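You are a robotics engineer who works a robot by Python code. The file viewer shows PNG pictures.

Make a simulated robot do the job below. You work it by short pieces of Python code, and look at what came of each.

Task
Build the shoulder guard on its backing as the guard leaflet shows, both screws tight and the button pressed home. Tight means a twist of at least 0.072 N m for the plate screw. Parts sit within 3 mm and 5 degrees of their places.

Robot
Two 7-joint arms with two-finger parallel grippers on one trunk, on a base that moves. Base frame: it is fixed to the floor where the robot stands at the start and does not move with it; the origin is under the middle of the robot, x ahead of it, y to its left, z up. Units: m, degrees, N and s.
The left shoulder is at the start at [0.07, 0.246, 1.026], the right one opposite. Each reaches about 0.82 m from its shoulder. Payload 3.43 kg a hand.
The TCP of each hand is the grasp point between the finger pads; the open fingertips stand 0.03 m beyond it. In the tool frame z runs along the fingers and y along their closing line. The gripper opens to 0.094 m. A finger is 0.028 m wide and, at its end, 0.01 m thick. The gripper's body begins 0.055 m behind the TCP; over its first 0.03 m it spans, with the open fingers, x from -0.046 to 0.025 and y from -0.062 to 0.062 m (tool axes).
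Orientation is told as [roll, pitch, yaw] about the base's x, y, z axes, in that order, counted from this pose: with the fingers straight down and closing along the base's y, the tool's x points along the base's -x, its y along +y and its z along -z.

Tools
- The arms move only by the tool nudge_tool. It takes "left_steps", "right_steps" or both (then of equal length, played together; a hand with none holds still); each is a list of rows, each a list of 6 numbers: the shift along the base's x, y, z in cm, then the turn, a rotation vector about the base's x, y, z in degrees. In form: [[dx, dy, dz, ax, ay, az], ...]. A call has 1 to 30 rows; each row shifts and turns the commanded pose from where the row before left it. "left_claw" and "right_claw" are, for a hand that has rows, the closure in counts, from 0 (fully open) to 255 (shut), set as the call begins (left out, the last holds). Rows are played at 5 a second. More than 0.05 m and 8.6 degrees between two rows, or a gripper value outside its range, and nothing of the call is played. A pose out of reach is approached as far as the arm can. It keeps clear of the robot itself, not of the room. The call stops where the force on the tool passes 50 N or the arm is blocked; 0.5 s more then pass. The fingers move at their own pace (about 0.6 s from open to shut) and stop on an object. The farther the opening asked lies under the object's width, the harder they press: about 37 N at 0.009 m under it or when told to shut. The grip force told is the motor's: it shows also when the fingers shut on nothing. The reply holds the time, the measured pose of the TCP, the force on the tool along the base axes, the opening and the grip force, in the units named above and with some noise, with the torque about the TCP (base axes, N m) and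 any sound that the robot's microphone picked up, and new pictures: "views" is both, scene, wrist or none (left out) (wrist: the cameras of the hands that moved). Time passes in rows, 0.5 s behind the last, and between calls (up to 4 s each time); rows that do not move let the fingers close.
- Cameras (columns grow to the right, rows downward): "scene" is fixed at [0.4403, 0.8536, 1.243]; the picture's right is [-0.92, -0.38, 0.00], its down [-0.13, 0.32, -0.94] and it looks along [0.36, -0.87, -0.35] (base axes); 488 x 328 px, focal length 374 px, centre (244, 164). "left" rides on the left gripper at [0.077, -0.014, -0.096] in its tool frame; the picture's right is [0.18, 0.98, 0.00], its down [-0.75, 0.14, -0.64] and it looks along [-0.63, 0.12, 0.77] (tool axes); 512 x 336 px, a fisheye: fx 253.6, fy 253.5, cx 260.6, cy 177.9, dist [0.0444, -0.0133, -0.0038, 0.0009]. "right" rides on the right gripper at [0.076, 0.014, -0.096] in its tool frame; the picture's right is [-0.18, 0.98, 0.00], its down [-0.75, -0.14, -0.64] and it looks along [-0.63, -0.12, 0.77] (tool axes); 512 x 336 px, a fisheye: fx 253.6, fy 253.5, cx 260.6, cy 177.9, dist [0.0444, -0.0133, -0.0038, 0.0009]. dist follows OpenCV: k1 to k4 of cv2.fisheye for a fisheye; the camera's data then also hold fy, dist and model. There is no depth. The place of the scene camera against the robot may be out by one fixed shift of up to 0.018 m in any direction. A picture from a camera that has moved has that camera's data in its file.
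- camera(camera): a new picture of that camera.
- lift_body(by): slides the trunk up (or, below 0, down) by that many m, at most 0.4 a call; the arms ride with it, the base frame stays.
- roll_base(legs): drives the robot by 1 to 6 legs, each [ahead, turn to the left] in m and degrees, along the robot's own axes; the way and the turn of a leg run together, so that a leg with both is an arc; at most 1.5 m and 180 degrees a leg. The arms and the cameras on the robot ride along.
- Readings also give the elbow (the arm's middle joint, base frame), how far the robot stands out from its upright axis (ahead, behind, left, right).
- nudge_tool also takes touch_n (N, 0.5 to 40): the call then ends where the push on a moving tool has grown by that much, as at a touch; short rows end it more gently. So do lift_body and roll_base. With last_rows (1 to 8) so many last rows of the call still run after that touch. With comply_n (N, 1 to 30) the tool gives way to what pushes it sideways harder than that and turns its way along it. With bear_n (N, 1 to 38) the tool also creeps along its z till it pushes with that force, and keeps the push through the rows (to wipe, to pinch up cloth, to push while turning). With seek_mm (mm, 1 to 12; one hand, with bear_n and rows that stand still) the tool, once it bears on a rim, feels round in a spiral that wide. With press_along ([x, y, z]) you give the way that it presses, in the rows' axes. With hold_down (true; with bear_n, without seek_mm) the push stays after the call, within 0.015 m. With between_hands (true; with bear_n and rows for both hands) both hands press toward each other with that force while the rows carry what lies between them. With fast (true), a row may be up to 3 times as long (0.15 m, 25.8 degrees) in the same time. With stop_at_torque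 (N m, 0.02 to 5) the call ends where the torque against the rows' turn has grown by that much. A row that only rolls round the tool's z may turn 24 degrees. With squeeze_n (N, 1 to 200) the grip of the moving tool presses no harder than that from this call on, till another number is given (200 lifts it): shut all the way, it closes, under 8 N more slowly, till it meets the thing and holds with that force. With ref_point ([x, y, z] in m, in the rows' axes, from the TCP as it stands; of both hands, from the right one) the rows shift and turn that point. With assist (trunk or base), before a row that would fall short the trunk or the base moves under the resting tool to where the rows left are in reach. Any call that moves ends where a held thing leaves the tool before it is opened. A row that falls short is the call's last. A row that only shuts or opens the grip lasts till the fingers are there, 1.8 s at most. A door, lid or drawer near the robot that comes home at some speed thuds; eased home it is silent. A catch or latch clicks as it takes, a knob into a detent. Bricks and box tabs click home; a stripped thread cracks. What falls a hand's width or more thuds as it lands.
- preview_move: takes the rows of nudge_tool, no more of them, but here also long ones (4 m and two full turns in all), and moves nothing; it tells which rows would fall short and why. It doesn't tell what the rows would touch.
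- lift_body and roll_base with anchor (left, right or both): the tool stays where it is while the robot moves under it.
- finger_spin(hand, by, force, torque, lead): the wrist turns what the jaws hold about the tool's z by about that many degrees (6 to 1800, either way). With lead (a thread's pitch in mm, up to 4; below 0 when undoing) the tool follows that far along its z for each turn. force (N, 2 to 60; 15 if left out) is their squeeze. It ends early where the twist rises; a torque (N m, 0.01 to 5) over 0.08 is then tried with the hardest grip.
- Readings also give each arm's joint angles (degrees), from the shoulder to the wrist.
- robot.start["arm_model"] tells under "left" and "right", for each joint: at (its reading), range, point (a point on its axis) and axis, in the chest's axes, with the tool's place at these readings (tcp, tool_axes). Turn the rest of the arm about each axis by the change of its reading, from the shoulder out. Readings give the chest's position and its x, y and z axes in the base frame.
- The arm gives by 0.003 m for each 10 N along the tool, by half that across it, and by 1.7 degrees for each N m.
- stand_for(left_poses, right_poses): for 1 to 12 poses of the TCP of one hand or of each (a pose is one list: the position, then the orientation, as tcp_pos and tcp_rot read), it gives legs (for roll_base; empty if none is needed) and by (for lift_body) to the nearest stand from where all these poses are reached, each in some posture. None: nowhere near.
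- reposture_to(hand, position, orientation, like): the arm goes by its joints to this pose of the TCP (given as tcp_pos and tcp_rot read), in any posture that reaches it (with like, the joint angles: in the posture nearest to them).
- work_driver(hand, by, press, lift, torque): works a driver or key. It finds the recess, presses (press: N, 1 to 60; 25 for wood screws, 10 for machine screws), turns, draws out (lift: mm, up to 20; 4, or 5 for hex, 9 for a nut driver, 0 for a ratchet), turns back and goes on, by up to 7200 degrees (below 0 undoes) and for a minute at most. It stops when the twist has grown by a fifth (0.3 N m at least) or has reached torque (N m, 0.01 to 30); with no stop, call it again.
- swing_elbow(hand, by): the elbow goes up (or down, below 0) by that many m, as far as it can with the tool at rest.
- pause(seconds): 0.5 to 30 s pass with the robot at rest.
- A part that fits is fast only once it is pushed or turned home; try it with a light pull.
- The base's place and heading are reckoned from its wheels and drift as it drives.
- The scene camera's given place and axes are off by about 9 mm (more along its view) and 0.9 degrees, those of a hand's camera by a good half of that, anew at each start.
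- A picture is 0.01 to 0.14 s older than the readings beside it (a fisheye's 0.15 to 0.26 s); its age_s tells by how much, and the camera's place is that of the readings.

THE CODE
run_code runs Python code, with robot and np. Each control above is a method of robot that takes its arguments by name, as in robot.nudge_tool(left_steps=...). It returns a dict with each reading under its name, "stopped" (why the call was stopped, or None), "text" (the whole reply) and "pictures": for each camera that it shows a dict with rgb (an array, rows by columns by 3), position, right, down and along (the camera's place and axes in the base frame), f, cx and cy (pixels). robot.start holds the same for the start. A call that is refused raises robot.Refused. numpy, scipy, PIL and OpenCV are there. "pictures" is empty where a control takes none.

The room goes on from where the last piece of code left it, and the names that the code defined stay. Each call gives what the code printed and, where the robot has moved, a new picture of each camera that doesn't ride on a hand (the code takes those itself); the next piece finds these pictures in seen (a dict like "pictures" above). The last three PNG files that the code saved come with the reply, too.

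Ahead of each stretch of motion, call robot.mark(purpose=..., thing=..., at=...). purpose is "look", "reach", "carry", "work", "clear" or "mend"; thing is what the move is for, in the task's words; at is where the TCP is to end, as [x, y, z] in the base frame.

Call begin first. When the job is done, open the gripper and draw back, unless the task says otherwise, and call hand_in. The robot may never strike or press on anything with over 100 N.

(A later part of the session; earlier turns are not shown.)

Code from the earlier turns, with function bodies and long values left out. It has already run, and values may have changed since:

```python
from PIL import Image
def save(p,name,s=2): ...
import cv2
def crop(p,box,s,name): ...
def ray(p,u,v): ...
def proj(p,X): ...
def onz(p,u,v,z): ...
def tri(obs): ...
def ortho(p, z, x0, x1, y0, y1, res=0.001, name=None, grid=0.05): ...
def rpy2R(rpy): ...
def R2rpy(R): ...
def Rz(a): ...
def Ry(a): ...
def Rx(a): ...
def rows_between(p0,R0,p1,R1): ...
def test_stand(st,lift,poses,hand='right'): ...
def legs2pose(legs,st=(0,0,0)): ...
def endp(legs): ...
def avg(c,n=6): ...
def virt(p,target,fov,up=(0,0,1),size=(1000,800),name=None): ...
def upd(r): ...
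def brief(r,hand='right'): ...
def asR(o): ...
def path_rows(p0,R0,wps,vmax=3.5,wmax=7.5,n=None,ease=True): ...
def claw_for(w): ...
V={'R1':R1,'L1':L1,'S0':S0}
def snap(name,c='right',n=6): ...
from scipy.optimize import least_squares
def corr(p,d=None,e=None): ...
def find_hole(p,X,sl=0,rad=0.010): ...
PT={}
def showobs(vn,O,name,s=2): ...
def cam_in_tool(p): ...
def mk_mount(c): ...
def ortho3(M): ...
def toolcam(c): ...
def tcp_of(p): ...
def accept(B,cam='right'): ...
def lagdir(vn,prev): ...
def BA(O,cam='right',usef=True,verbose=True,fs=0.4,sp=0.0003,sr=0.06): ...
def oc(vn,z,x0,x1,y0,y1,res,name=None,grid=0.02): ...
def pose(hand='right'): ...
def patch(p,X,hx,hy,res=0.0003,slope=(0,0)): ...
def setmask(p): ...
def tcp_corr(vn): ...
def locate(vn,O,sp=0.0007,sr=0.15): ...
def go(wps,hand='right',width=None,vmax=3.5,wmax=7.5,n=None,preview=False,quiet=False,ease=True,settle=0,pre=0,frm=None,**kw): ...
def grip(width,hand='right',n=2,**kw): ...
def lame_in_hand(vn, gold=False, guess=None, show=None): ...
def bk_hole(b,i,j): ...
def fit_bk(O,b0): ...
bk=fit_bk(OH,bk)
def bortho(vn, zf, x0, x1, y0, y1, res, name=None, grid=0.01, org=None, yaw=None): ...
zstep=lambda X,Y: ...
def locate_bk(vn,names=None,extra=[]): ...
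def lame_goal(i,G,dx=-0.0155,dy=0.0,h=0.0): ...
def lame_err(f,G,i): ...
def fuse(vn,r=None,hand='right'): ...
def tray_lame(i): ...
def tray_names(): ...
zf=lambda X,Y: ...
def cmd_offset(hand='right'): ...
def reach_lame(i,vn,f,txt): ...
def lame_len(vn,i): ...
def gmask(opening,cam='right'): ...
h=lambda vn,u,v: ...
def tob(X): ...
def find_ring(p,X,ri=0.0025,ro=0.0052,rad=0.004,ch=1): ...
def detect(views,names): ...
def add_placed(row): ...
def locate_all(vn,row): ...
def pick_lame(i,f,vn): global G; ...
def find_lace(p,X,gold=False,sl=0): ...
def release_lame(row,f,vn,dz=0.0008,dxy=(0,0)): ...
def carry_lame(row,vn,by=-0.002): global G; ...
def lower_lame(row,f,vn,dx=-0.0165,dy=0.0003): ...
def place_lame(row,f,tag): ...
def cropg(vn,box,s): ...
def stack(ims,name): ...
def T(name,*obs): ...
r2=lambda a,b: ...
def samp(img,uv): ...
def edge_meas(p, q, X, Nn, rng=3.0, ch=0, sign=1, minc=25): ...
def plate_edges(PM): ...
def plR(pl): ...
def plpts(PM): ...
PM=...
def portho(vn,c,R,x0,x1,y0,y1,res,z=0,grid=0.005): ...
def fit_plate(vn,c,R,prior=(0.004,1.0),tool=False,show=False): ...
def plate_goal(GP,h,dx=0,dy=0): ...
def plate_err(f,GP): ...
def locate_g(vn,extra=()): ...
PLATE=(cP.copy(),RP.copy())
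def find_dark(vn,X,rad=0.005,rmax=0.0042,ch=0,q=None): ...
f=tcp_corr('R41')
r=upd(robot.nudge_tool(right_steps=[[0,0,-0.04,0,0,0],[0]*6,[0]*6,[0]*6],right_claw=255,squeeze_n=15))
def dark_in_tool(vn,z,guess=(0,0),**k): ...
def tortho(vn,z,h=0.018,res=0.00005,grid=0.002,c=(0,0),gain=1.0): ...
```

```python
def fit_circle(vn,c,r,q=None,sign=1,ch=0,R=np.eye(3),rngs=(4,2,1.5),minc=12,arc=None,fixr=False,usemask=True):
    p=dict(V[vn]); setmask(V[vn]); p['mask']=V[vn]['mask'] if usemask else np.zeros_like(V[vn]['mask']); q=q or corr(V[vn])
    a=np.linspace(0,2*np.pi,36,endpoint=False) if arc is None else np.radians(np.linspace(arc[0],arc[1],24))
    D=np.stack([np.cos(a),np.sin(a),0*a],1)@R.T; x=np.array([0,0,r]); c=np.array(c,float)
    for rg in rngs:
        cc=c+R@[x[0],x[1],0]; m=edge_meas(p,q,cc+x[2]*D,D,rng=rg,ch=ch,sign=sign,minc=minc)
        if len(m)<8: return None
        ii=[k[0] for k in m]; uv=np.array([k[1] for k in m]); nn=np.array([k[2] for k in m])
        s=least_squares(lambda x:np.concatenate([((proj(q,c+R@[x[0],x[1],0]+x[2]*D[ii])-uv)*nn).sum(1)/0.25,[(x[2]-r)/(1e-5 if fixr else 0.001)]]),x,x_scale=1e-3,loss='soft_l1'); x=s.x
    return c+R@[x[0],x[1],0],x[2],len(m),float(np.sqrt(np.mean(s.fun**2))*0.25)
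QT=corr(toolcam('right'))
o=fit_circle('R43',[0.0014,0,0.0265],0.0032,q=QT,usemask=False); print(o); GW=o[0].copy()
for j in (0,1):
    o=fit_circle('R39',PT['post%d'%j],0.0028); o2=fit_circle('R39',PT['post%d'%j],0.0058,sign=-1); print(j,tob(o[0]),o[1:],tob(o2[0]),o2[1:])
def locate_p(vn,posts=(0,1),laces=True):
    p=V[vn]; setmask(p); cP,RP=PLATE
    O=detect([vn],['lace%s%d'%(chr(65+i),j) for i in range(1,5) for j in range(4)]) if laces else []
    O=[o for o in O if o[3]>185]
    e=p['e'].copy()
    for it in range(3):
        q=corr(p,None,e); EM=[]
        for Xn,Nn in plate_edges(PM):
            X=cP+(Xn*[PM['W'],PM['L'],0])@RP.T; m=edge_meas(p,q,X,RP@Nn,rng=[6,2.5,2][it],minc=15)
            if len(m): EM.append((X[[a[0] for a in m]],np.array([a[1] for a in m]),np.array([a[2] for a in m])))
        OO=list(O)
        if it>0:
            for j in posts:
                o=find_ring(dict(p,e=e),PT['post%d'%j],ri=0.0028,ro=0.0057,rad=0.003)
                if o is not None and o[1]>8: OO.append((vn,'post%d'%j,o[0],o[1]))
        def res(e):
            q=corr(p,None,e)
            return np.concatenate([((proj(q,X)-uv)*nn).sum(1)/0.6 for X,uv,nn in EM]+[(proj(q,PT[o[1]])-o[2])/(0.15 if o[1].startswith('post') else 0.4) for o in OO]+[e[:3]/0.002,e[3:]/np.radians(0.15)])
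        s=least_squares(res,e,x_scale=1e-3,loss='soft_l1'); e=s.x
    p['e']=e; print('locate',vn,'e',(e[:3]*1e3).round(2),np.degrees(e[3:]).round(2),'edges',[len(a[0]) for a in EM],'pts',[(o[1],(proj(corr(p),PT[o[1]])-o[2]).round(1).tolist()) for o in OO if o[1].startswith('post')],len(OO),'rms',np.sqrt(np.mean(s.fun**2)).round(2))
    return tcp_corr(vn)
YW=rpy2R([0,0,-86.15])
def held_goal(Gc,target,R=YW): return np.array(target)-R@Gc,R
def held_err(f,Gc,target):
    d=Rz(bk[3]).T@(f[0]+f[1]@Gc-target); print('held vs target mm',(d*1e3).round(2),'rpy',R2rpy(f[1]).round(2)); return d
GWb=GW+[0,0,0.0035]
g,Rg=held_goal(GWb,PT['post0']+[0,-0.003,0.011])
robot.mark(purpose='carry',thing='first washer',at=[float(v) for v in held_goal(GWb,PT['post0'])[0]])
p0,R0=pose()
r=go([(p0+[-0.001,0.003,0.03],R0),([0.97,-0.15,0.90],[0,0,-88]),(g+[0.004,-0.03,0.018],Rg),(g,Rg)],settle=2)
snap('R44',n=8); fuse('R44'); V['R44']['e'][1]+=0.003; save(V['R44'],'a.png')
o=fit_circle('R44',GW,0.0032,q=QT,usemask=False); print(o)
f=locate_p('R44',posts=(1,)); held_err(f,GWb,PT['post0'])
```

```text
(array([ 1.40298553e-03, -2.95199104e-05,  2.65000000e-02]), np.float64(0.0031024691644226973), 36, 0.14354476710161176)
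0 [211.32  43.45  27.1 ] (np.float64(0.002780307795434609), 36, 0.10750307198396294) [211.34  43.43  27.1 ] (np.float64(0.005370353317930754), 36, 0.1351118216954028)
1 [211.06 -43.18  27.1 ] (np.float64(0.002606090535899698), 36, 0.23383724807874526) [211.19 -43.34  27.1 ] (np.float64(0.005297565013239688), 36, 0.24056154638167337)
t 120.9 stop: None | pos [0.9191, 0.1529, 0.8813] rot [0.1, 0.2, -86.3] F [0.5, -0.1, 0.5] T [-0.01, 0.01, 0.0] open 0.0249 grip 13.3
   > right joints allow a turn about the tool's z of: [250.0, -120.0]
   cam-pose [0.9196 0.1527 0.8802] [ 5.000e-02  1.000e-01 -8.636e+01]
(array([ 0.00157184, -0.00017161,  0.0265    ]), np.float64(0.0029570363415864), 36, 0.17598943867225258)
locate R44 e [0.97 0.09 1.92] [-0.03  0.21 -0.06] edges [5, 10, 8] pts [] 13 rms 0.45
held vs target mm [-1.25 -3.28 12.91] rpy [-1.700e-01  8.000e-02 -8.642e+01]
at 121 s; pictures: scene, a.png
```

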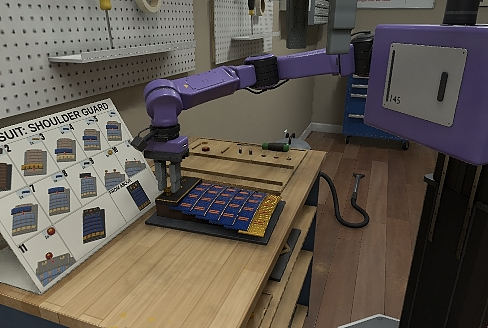

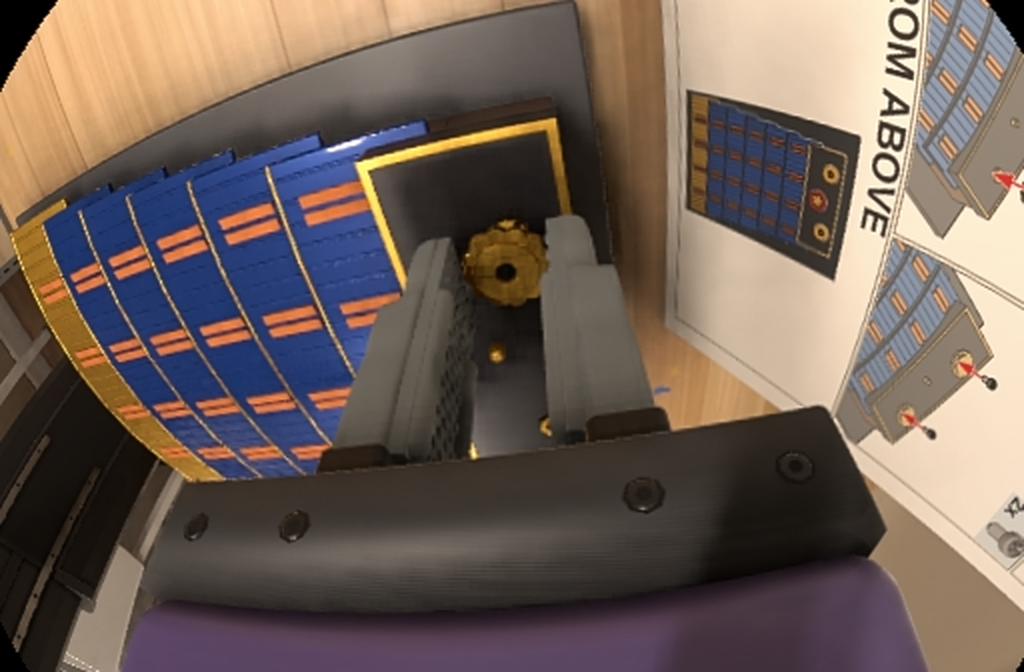

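```python
fromb=lambda v: np.array(bk[:3])+Rz(bk[3])@(np.array(v)*1e-3)
PT['post0']=fromb([211.33,43.44,27.1]); PT['post1']=fromb([211.2,-43.35,27.1])
GW=np.array([0.0015,-0.0001,0.0265]); GWb=GW+[0,0,0.0035]
r=go([held_goal(GWb,PT['post0']+[0,0,0.007]),held_goal(GWb,PT['post0']+[0,0,0.0025])],frm=f,n=3,ease=False,settle=2)
snap('R45',n=8); fuse('R45'); V['R45']['e'][1]+=0.001; crop(V['R45'],(160,40,340,230),6,'a.png')
f=locate_p('R45',posts=(1,)); held_err(f,GWb,PT['post0'])
```

```text
t 122.0 stop: None | pos [0.9206, 0.1564, 0.8712] rot [0.1, 0.1, -85.8] F [0.5, 0.1, 0.0] T [-0.04, 0.0, -0.01] open 0.0247 grip 14.0
   > right joints allow a turn about the tool's z of: [250.0, -120.0]
   cam-pose [0.9212 0.1554 0.8716] [ 1.80e-01  4.00e-02 -8.58e+01]
locate R45 e [ 0.71  2.27 -0.19] [ 0.04  0.16 -0.08] edges [3, 10, 5] pts [] 11 rms 0.46
held vs target mm [0.53 1.61 2.15] rpy [ 2.000e-02  9.000e-02 -8.588e+01]
at 122 s; pictures: scene, a.png
```

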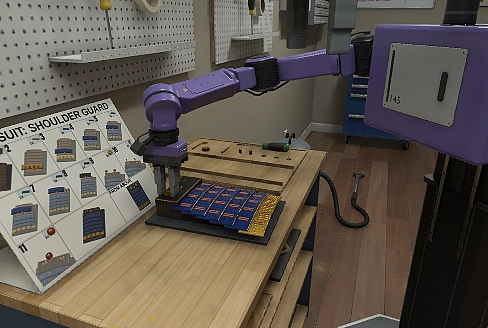

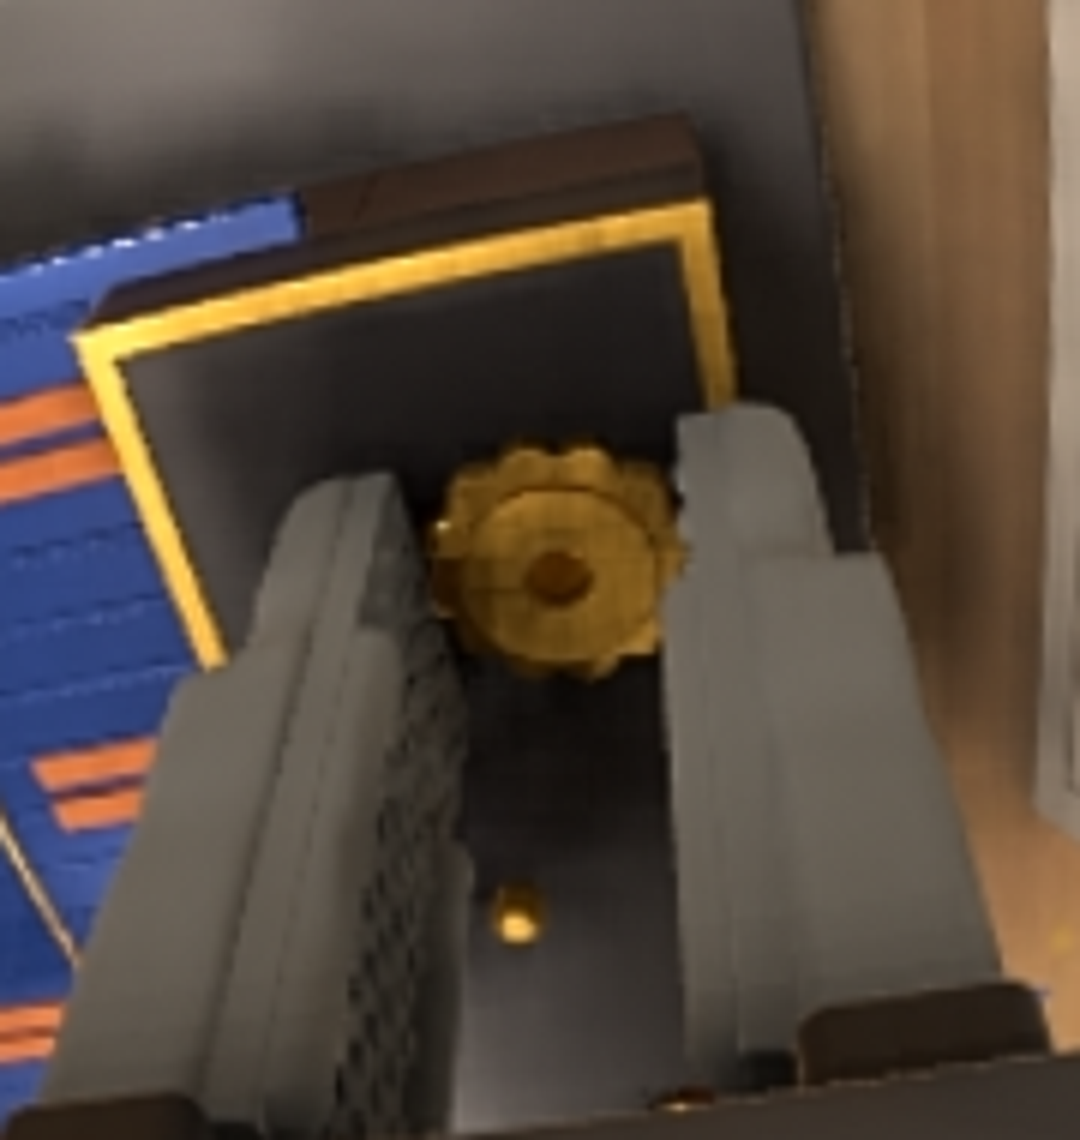

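```python
r=go([held_goal(GWb,PT['post0']+[0,0,0.0017]),held_goal(GWb,PT['post0']+[0,0,-0.003])],frm=f,n=4,ease=False,touch_n=2.5)
snap('R46',n=8); fuse('R46'); V['R46']['e'][1]+=0.001; crop(V['R46'],(160,40,340,230),6,'a.png')
f=locate_p('R46',posts=(1,)); held_err(f,GWb,PT['post0'])
o=fit_circle('R46',GW,0.0032,q=QT,usemask=False,minc=5); print(o)
```

```text
t 123.2 stop: stopped in row 4 (right hand): the force on the tool changed by as much as was asked; the commanded pose now lies on the row's line, as far along as the tool got | pos [0.9206, 0.1538, 0.8707] rot [0.1, 0.1, -85.8] F [0.7, -0.2, -1.1] T [-0.05, 0.0, -0.02] open 0.0237 grip 14.8
   > right joints allow a turn about the tool's z of: [250.0, -120.0]
   > stopped in row 4 (right hand): the force on the tool changed by as much as was asked; the commanded pose now lies on the row's line, as far along as the tool got
   cam-pose [0.9201 0.1535 0.8715] [ 3.000e-02  2.000e-02 -8.575e+01]
locate R46 e [ 1.23  2.99 -1.79] [ 0.07  0.05 -0.11] edges [3, 10, 5] pts [] 11 rms 0.48
held vs target mm [0.02 0.54 0.35] rpy [-2.000e-02  9.000e-02 -8.586e+01]
(array([ 0.00138847, -0.00021808,  0.0265    ]), np.float64(0.003114970573347319), 36, 0.2469057483907428)
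at 123 s; pictures: scene, a.png
```

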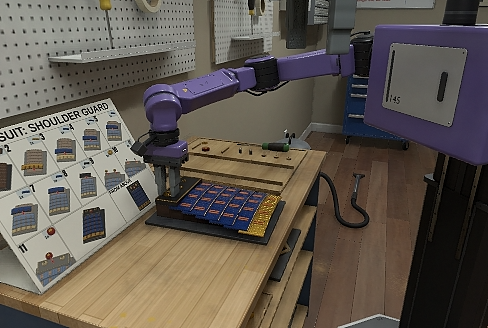

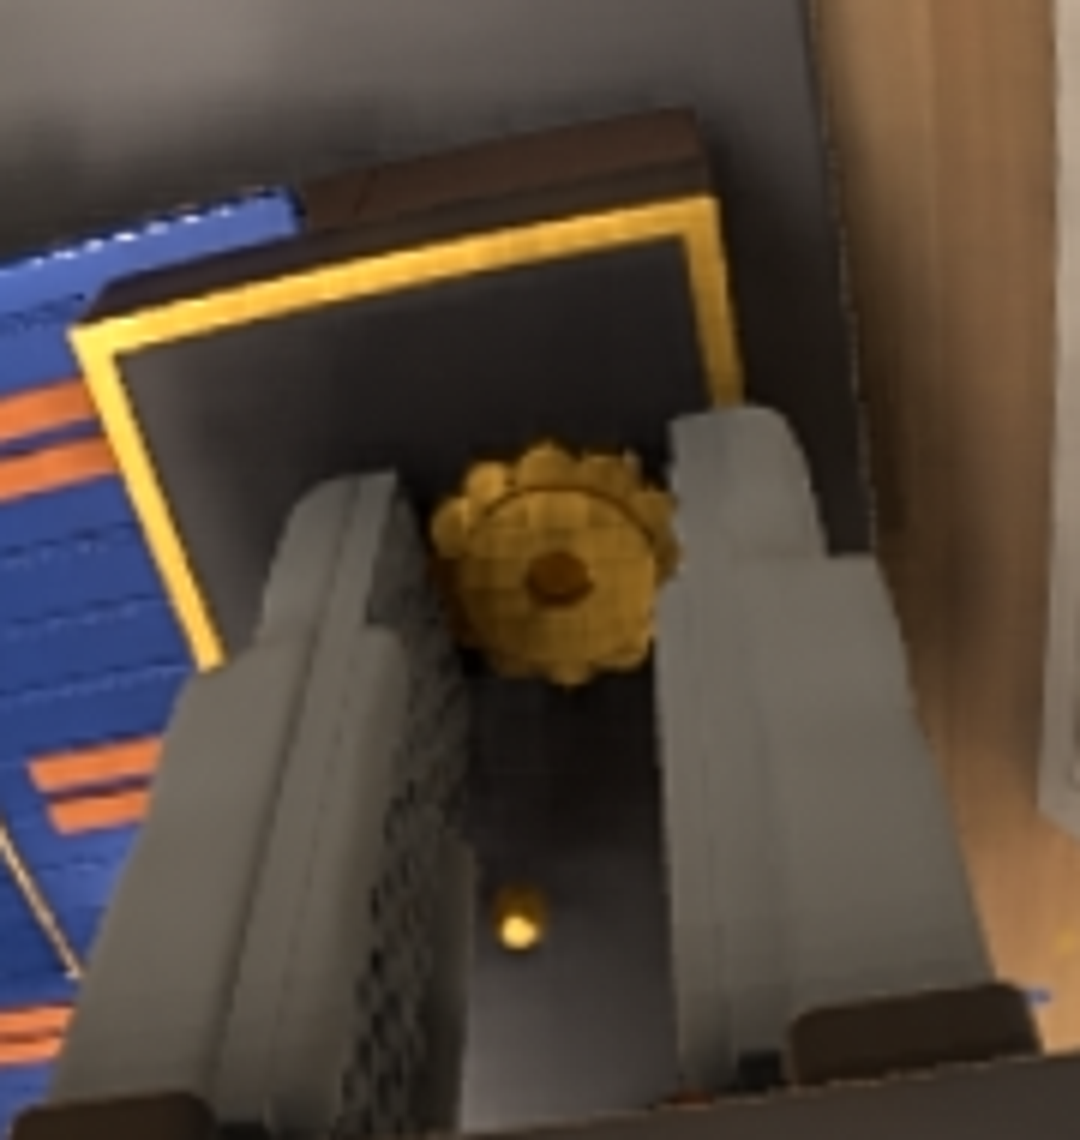

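```python
robot.mark(purpose='clear',thing='first washer',at=[0.922,0.12,0.90])
r=upd(robot.nudge_tool(right_steps=[[0,-0.03,-0.03,0,0,0],[0]*6])); brief(r)
r=upd(robot.nudge_tool(right_steps=[[0]*6],right_claw=claw_for(0.036))); brief(r)
robot.mark(purpose='reach',thing='second washer',at=[1.093,-0.382,0.818])
r=go([(f[0]+[0,-0.001,0.012],f[1]),([0.923,0.112,0.900],[0,0,-86.15])],frm=f,vmax=2.2,settle=2)
snap('R47',n=8); fuse('R47'); V['R47']['e'][1]+=0.002; save(V['R47'],'a.png')
f=locate_p('R47',posts=(1,))
def washer_on(vn,j):
    o=fit_circle(vn,PT['post%d'%j]+[0,0,0.0035],0.0031,minc=5); o2=fit_circle(vn,PT['post%d'%j]+[0,0,0.0015],0.0122,sign=-1,minc=5,rngs=(4,3))
    print('washer',j,'hole',(tob(o[0])-tob(PT['post%d'%j])).round(2),o[1:],'rim',(tob(o2[0])-tob(PT['post%d'%j])).round(2),o2[1:])
washer_on('R47',0)
Image.fromarray(portho('R47',PT['post0'],Rz(bk[3]),-0.02,0.02,-0.02,0.02,0.00005,z=0.0035,grid=0.002)).save('b.png')
```

```text
t 123.7 stop: None | pos [0.9208, 0.154, 0.8708] rot [0.1, 0.1, -85.8] F [0.3, 0.5, 1.2] T [-0.02, -0.01, -0.01] open 0.0235 grip 14.8
   > right joints allow a turn about the tool's z of: [250.0, -120.0]
t 124.4 stop: None | pos [0.9209, 0.1538, 0.8704] rot [0.2, -0.4, -85.9] F [-0.3, 0.0, -0.4] T [0.0, -0.01, 0.02] open 0.0365 grip 0.0
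   > right joints allow a turn about the tool's z of: [250.0, -120.0]
t 125.9 stop: None | pos [0.9233, 0.1087, 0.9007] rot [0.2, -0.3, -86.3] F [0.9, -0.4, -0.4] T [-0.01, 0.0, -0.04] open 0.0365 grip 0.0
   > right joints allow a turn about the tool's z of: [250.0, -120.0]
   cam-pose [0.9226 0.1079 0.8991] [  0.24  -0.34 -86.26]
locate R47 e [1.03 2.32 0.87] [ 0.09  0.1  -0.03] edges [15, 3, 17, 10] pts [('post1', [0.2, -0.0])] 16 rms 0.44
washer 0 hole [0.15 0.55 3.5 ] (np.float64(0.0029826165661583906), 36, 0.12903231186533756) rim [0.17 0.67 1.5 ] (np.float64(0.01225947575652198), 36, 0.8163961447305949)
at 126 s; pictures: scene, a.png, b.png
```

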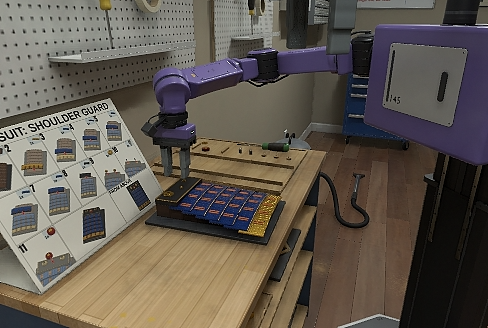

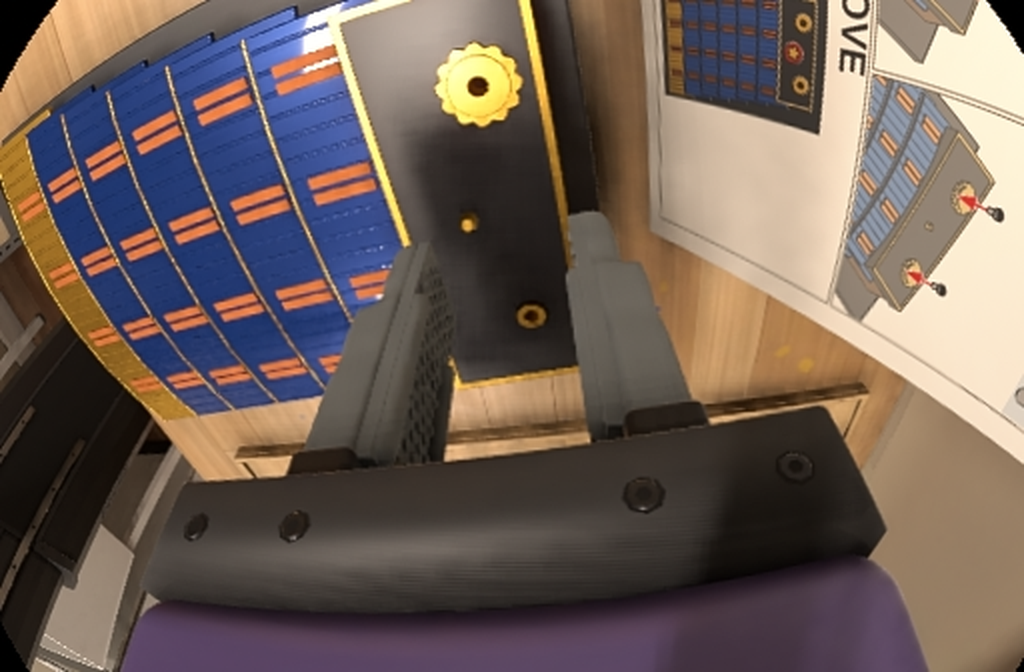

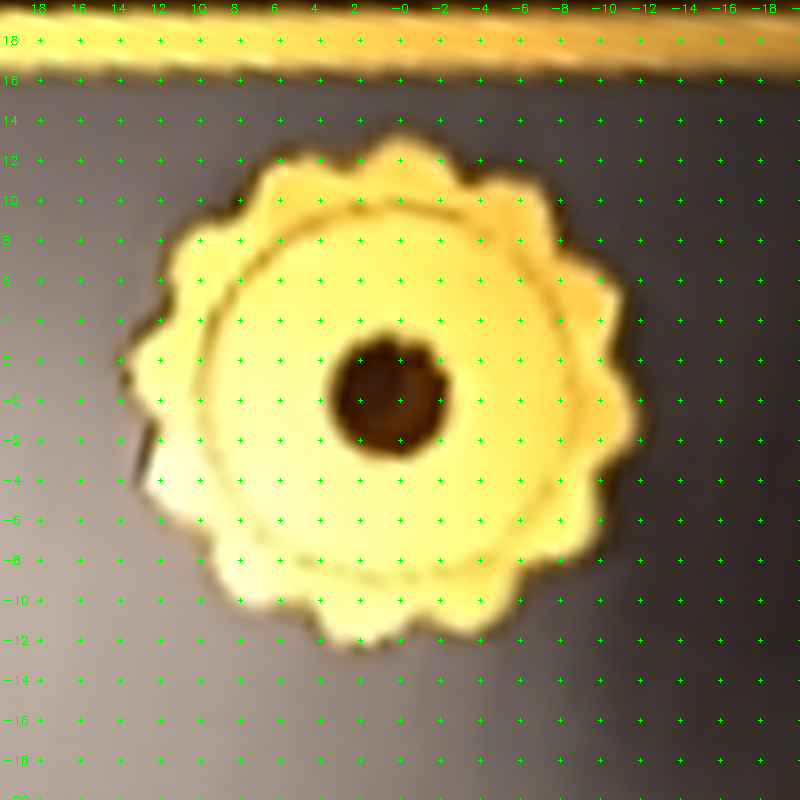

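```python
r=go([([1.0,-0.10,0.895],[0,0,-88]),([1.085,-0.355,0.855],[0,0,-90]),([1.093,-0.3822,0.828],[0,0,-90])],width=0.036,settle=2)
snap('R48',n=8); fuse('R48'); save(V['R48'],'a.png')
f=tcp_corr('R48'); o=find_dark('R48',[1.093,-0.3822,0.7915]); o=fit_circle('R48',o[2],0.0031); print(o,f[0])
```

```text
t 129.9 stop: None | pos [1.0932, -0.3813, 0.8289] rot [0.1, 0.0, -89.9] F [0.3, 0.6, 0.6] T [0.0, 0.01, -0.02] open 0.0365 grip 0.0
   > right joints allow a turn about the tool's z of: [280.0, -60.0]
   cam-pose [ 1.0933 -0.3814  0.8283] [ 5.000e-02  3.000e-02 -8.995e+01]
(array([ 1.09257285, -0.38120274,  0.7915    ]), np.float64(0.003047510877287006), 36, 0.1453904484192555) [ 1.09322605 -0.38132809  0.82862612]
at 130 s; pictures: scene, a.png
```

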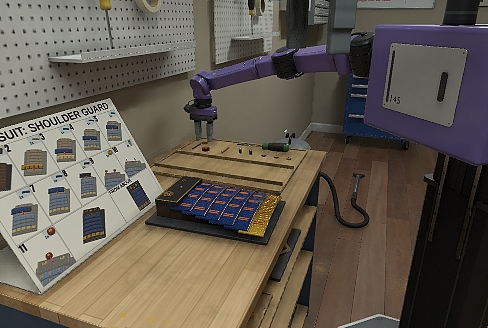

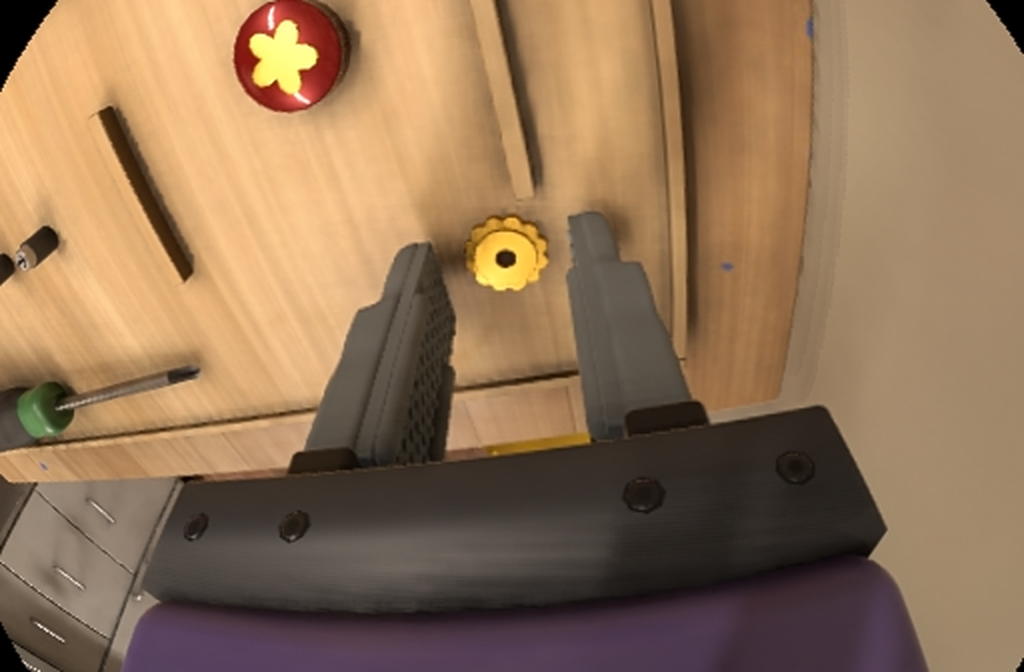

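```python
r=go([([1.0926,-0.3815,0.8135],[0,0,-90])],frm=f,n=5,ease=False,touch_n=2.5)
assert r['stopped'] and abs(r['right_tcp_pos'][2]-0.818)<0.002
r=upd(robot.nudge_tool(right_steps=[[0,0,-0.04,0,0,0],[0]*6,[0]*6],right_claw=255,squeeze_n=15)); brief(r)
assert 0.022<r['right_opening']<0.027
snap('R49',n=8); crop(V['R49'],(190,90,320,200),8,'b.png')
o=fit_circle('R49',[0.0005,0,0.0265],0.0031,q=QT,usemask=False,minc=8,rngs=(5,3,1.5)); print(o); assert o[2]>30 and o[3]<0.3
GW=o[0].copy(); GWb=GW+[0,0,0.0035]
g,Rg=held_goal(GWb,PT['post1']+[0,-0.001,0.009])
robot.mark(purpose='carry',thing='second washer',at=[float(v) for v in held_goal(GWb,PT['post1'])[0]])
p0,R0=pose()
r=go([(p0+[-0.002,0.002,0.03],R0),([1.0,-0.17,0.895],[0,0,-88]),(g+[0.008,-0.03,0.016],Rg),(g,Rg)],settle=2)
snap('R50',n=8); fuse('R50'); V['R50']['e'][1]+=0.002; save(V['R50'],'a.png')
o=fit_circle('R50',GW,0.0031,q=QT,usemask=False,minc=5); print(o)
f=locate_p('R50',posts=()); held_err(f,GWb,PT['post1'])
```

```text
t 131.6 stop: stopped in row 5 (right hand): the force on the tool changed by as much as was asked; the commanded pose now lies on the row's line, as far along as the tool got | pos [1.0921, -0.3831, 0.8176] rot [0.1, 0.0, -89.9] F [-0.5, -0.3, 1.0] T [0.0, 0.08, 0.01] open 0.0365 grip 0.1
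   > right joints allow a turn about the tool's z of: [280.0, -60.0]
   > stopped in row 5 (right hand): the force on the tool changed by as much as was asked; the commanded pose now lies on the row's line, as far along as the tool got
   cam-pose [ 1.0925 -0.3815  0.8172] [-5.000e-02  1.000e-02 -8.993e+01]
t 132.9 stop: None | pos [1.0917, -0.3835, 0.8176] rot [0.0, 0.0, -90.4] F [-1.1, 0.2, 1.0] T [-0.04, 0.02, -0.03] open 0.0249 grip 14.0
   > right joints allow a turn about the tool's z of: [280.0, -60.0]
(array([-0.00013031, -0.00014361,  0.0265    ]), np.float64(0.003147152298016878), 36, 0.1383014292506906)
t 136.8 stop: None | pos [0.9272, 0.0738, 0.8787] rot [-0.3, 0.0, -86.0] F [0.0, 0.9, 0.6] T [-0.02, -0.02, -0.03] open 0.0248 grip 13.4
   > right joints allow a turn about the tool's z of: [250.0, -120.0]
   cam-pose [0.9259 0.0741 0.8776] [ -0.35   0.1  -85.97]
(array([-1.51738350e-05, -2.07040375e-04,  2.65000000e-02]), np.float64(0.0031563963818091708), 36, 0.15423494309330443)
locate R50 e [ 1.95 -0.51  1.58] [-0.08  0.19  0.  ] edges [13, 18, 4] pts [] 14 rms 0.45
held vs target mm [ 0.64  2.29 10.13] rpy [-5.400e-01  3.000e-02 -8.597e+01]
at 137 s; pictures: scene, b.png, a.png
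```

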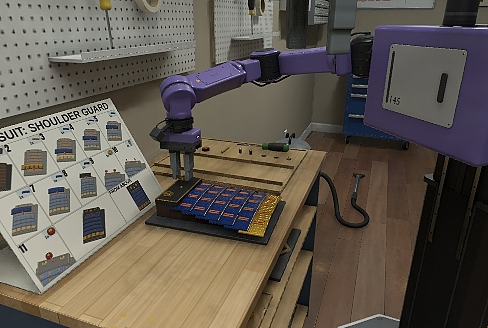

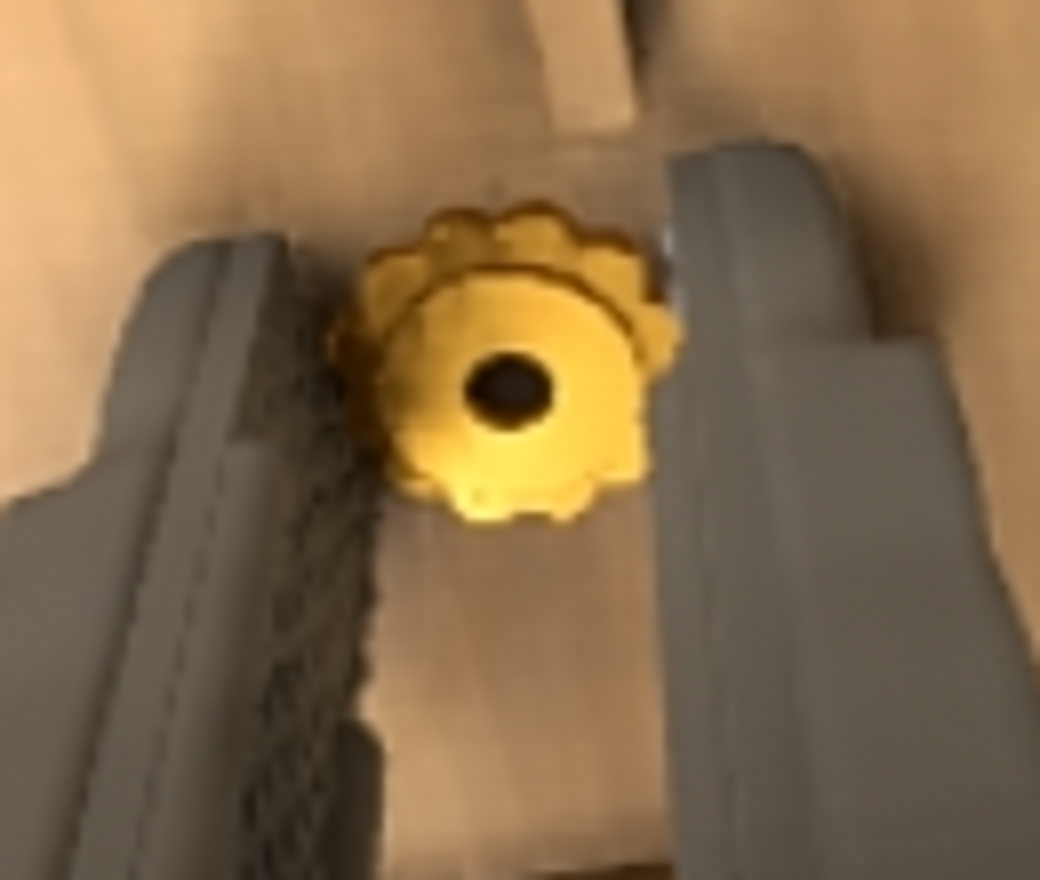

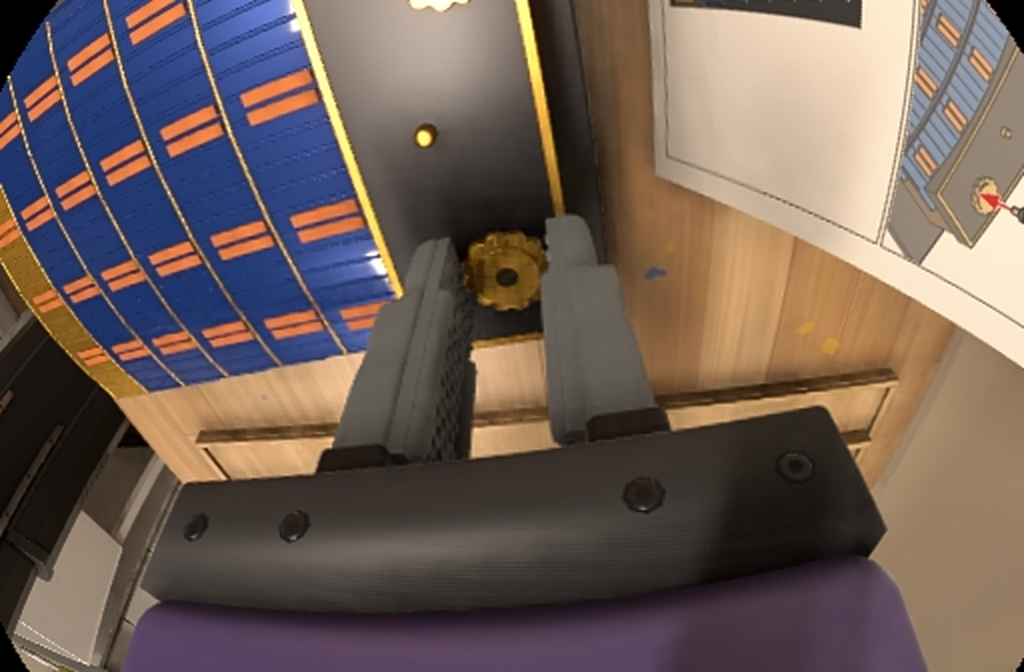

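```python
GW=np.array([0.0,-0.0002,0.0265]); GWb=GW+[0,0,0.0035]
r=go([held_goal(GWb,PT['post1']+[0,0,0.006]),held_goal(GWb,PT['post1']+[0,0,0.0025])],frm=f,n=3,ease=False,settle=2)
snap('R51',n=8); fuse('R51'); V['R51']['e'][1]+=0.001; crop(V['R51'],(160,20,340,210),6,'a.png')
f=locate_p('R51',posts=()); held_err(f,GWb,PT['post1'])
stud=PLATE[0]+PLATE[1]@[-0.0036,0,0.0046]; so=[]
for vn in ('R39','R44','R45','R46','R47','R50','R51'):
    o=fit_circle(vn,stud,0.0018,sign=-1,minc=8,rngs=(3,2,1.5))
    if o: print(vn,tob(o[0]),o[1:]); so.append((corr(V[vn]),*proj(corr(V[vn]),o[0])))
X,e=tri(so); print(tob(X),e)
```

```text
t 137.9 stop: None | pos [0.9262, 0.0688, 0.8721] rot [0.3, 0.0, -86.0] F [-0.9, -0.3, -0.3] T [-0.04, 0.0, -0.01] open 0.0248 grip 13.5
   > right joints allow a turn about the tool's z of: [250.0, -120.0]
   cam-pose [0.9273 0.0698 0.8718] [  0.13   0.18 -86.02]
locate R51 e [-0.21  1.43 -0.53] [0.04 0.11 0.03] edges [12, 17, 4] pts [] 14 rms 0.45
held vs target mm [0.16 0.41 2.02] rpy [ 2.000e-02  2.300e-01 -8.599e+01]
R39 [1.9757e+02 1.7000e-01 3.0420e+01] (np.float64(0.0020834631553306414), 36, 0.17424142236235649)
R44 [1.9754e+02 4.0000e-02 3.0420e+01] (np.float64(0.0019544570991234978), 36, 0.2341736856689373)
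R45 [197.61  -0.47  30.42] (np.float64(0.0018607698132514843), 36, 0.16548452397785005)
R46 [197.5   -0.44  30.42] (np.float64(0.001941377806110071), 36, 0.2636475113569491)
R47 [1.975e+02 1.400e-01 3.042e+01] (np.float64(0.00196085456514868), 36, 0.24710155839143083)
R50 [1.9763e+02 3.0000e-02 3.0420e+01] (np.float64(0.00200381168432507), 36, 0.25815856240668444)
R51 [1.9758e+02 5.0000e-02 3.0420e+01] (np.float64(0.0020213814226177004), 36, 0.20572079741551236)
[197.69   0.27  30.99] [array([0.1, 0.2]), array([0.1, 0.2]), array([-0.2, -0.2]), array([ 0. , -0.2]), array([0.2, 0.1]), array([-0.2, -0.1]), array([-0.1, -0.1])]
at 138 s; pictures: scene, a.png
```

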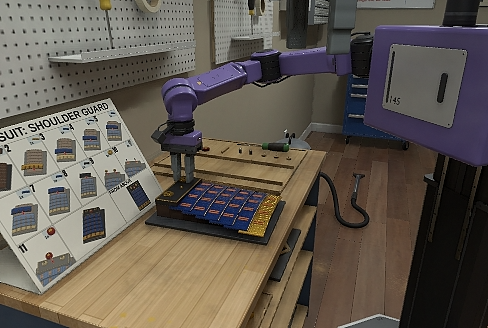

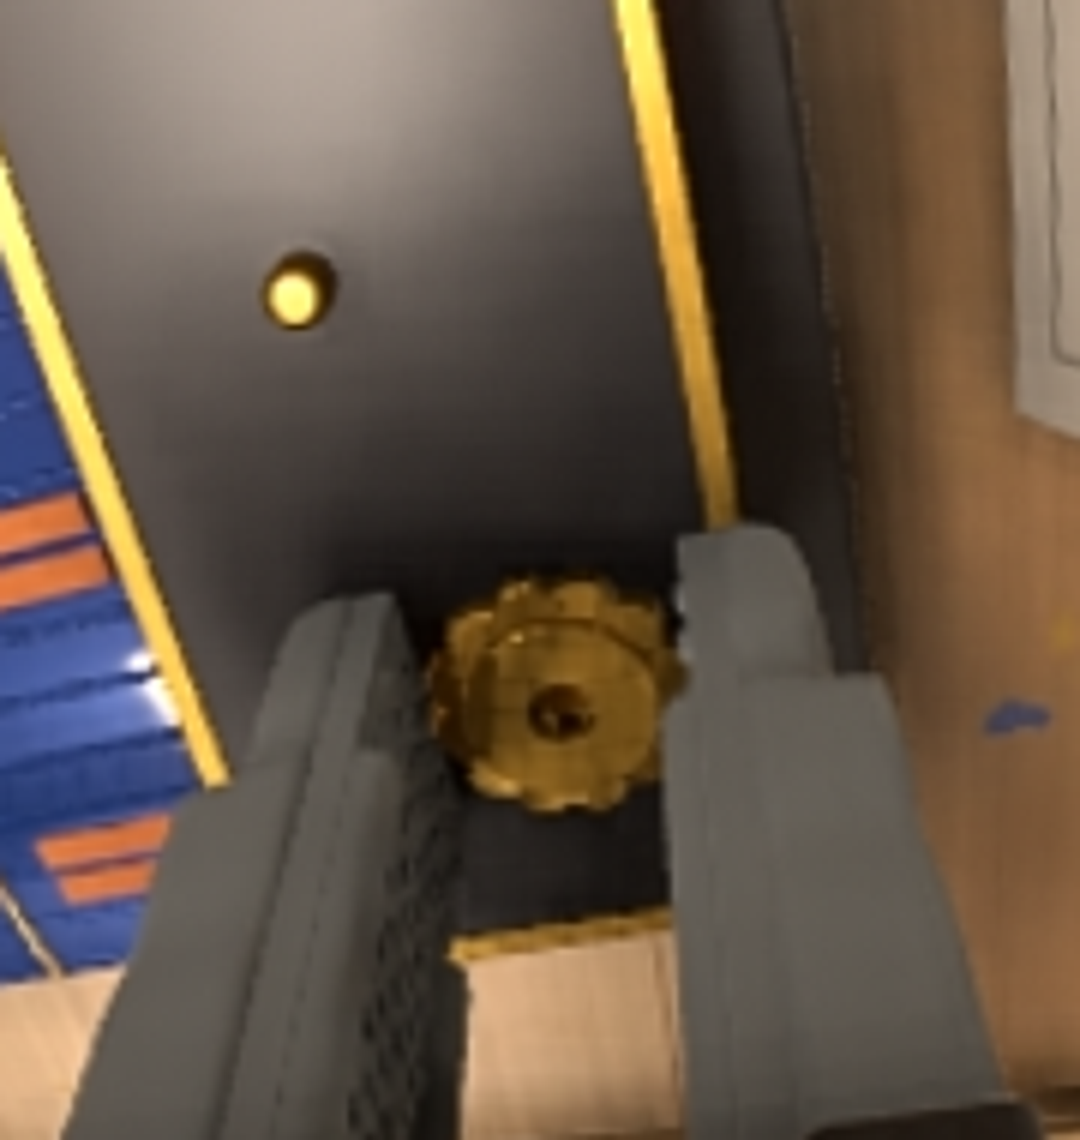

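```python
PT['stud']=fromb([197.6,0.2,30.9])
r=go([held_goal(GWb,PT['post1']+[0,0,0.0013]),held_goal(GWb,PT['post1']+[0,0,-0.003])],frm=f,n=3,ease=False,touch_n=2.5)
snap('R52',n=8); fuse('R52'); V['R52']['e'][1]+=0.001
f=locate_p('R52',posts=()); o=fit_circle('R52',GW,0.0031,q=QT,usemask=False,minc=4); print(o); d=held_err(f,GWb,PT['post1'])
if np.hypot(d[0],d[1])<0.0008 and d[2]<0.0012:
    robot.mark(purpose='clear',thing='second washer',at=[0.925,0.02,0.895])
    r=upd(robot.nudge_tool(right_steps=[[0,0,-0.02,0,0,0]],right_claw=claw_for(0.036))); brief(r)
    robot.mark(purpose='reach',thing='first screw',at=[0.9217,-0.329,0.829])
    r=go([(f[0]+[0,-0.001,0.012],f[1]),([0.926,0.025,0.895],[0,0,-86.5])],frm=f,vmax=2.2,settle=2)
    snap('R53',n=8); fuse('R53'); V['R53']['e'][1]+=0.002; save(V['R53'],'a.png')
    f=locate_p('R53',posts=()); washer_on('R53',1)
    Image.fromarray(portho('R53',PT['post1'],Rz(bk[3]),-0.02,0.02,-0.02,0.02,0.00005,z=0.0035,grid=0.002)).save('b.png')
```

```text
t 139.1 stop: stopped in row 3 (right hand): the force on the tool changed by as much as was asked; the commanded pose now lies on the row's line, as far along as the tool got | pos [0.9252, 0.0696, 0.869] rot [0.3, -0.3, -86.5] F [-0.2, 0.3, 0.5] T [0.03, 0.01, 0.0] open 0.0248 grip 13.5
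   > right joints allow a turn about the tool's z of: [250.0, -120.0]
   > stopped in row 3 (right hand): the force on the tool changed by as much as was asked; the commanded pose now lies on the row's line, as far along as the tool got
   cam-pose [0.9261 0.0683 0.8696] [  0.29  -0.32 -86.47]
locate R52 e [ 0.91  3.13 -0.76] [ 0.14  0.21 -0.02] edges [12, 17, 5] pts [] 13 rms 0.67
(array([-0.00019075, -0.0001377 ,  0.0265    ]), np.float64(0.0032207767677114836), 33, 0.1799368925521224)
held vs target mm [-0.18  0.55 -0.6 ] rpy [  0.09  -0.17 -86.5 ]
t 139.7 stop: None | pos [0.925, 0.0696, 0.8676] rot [0.3, -0.3, -86.5] F [0.4, -0.3, -0.1] T [0.03, 0.0, 0.02] open 0.0356 grip 0.1
   > right joints allow a turn about the tool's z of: [250.0, -120.0]
t 141.2 stop: None | pos [0.9257, 0.0239, 0.8942] rot [0.3, -0.3, -86.5] F [0.3, 1.0, -0.3] T [0.0, -0.02, 0.0] open 0.0357 grip 0.1
   > right joints allow a turn about the tool's z of: [250.0, -120.0]
   cam-pose [0.9259 0.0226 0.8947] [  0.25  -0.31 -86.54]
locate R53 e [0.6  3.98 0.54] [ 0.07 -0.04  0.09] edges [11, 14, 10] pts [] 11 rms 0.43
washer 1 hole [0.12 1.15 3.5 ] (np.float64(0.0030510699517964993), 36, 0.2101623926394824) rim [0.07 1.15 1.5 ] (np.float64(0.012242250371403572), 36, 0.8555698337727565)
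at 141 s; pictures: scene, a.png, b.png
```

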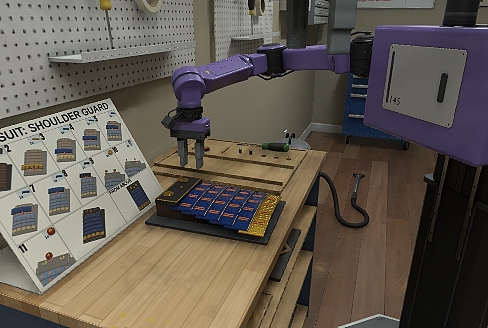

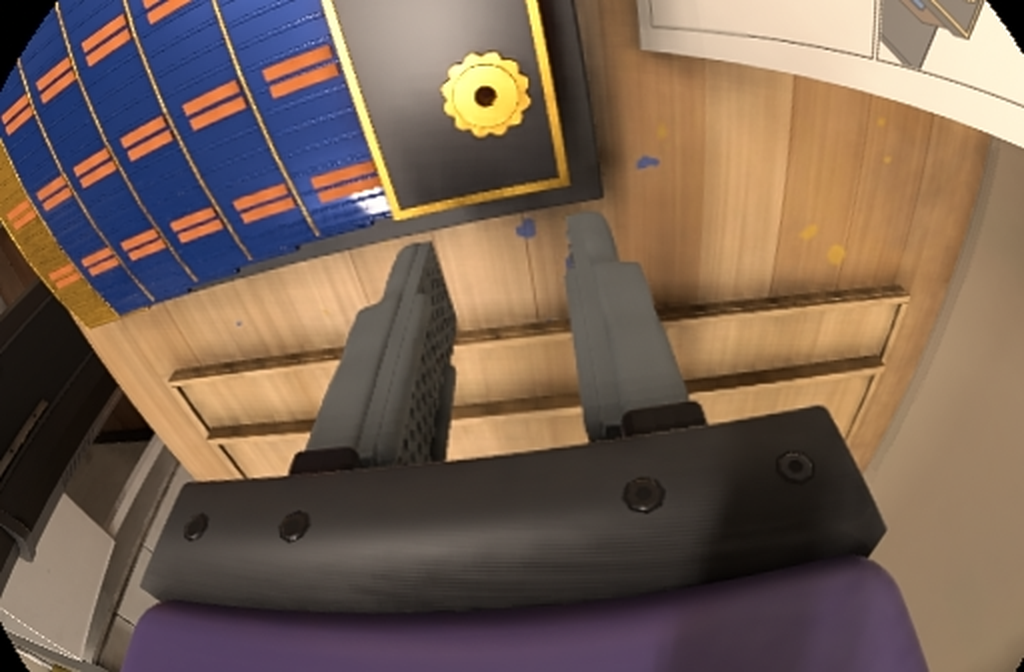

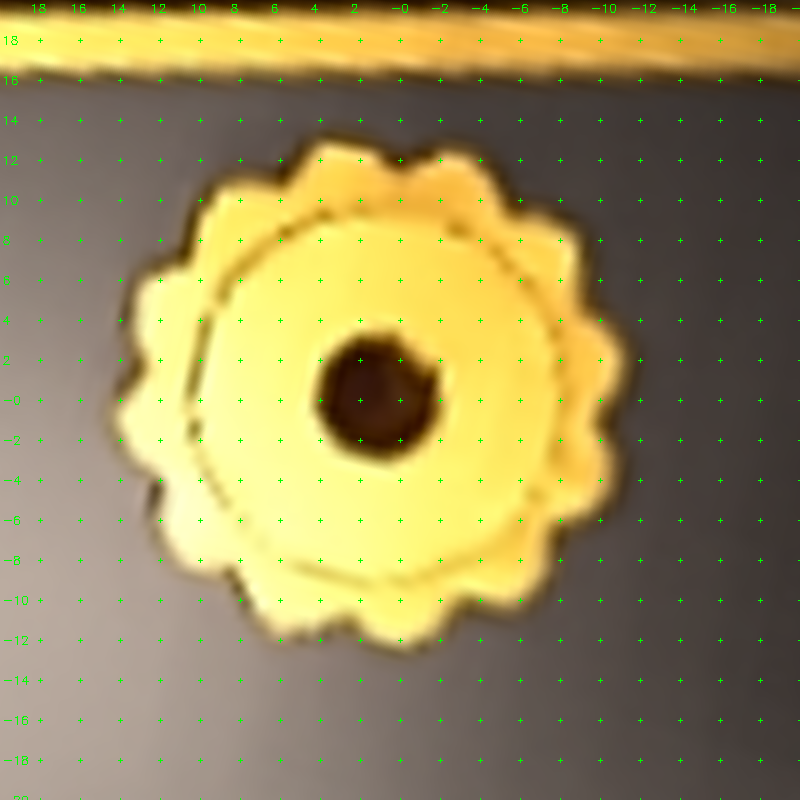

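```python
for k,obs in {'scr1':[('R4_2',269.5,221),('R3',209.9,226),('R40',110,119.3),('R41',84.3,129.7),('R48',11.5,131)],'scr0':[('R4_2',236.8,225.7),('R3',186.3,218.2),('R31',288,200.5),('R40',73,133),('R41',47,145)]}.items(): T(k,*obs)
X=PT['scr1']
r=go([([0.923,-0.20,0.885],[0,0,-88.5]),([X[0],X[1]+0.015,0.858],[0,0,-90]),([X[0],X[1],0.845],[0,0,-90])],width=0.022,settle=2)
snap('R54',n=12); fuse('R54'); save(V['R54'],'a.png'); crop(V['R54'],(150,80,300,190),9,'b.png')
```

```text
scr1 [ 0.9215 -0.3294  0.8035] [[-0.1, 0.1], [-0.5, 0.8], [-0.8, -0.4], [1.1, -1.9], [0.5, -0.3]]
scr0 [ 0.8816 -0.3295  0.8036] [[-0.0, -0.4], [-0.2, 1.0], [-1.6, 0.0], [-1.2, -0.6], [0.3, -2.5]]
t 144.2 stop: None | pos [0.9211, -0.329, 0.8462] rot [-0.1, 0.2, -89.7] F [0.1, 0.5, -0.5] T [-0.02, -0.03, -0.03] open 0.0228 grip 0.1
   > right joints allow a turn about the tool's z of: [250.0, -90.0]
   cam-pose [ 0.9222 -0.3293  0.8449] [ -0.1    0.13 -89.76]
at 144 s; pictures: scene, a.png, b.png
```

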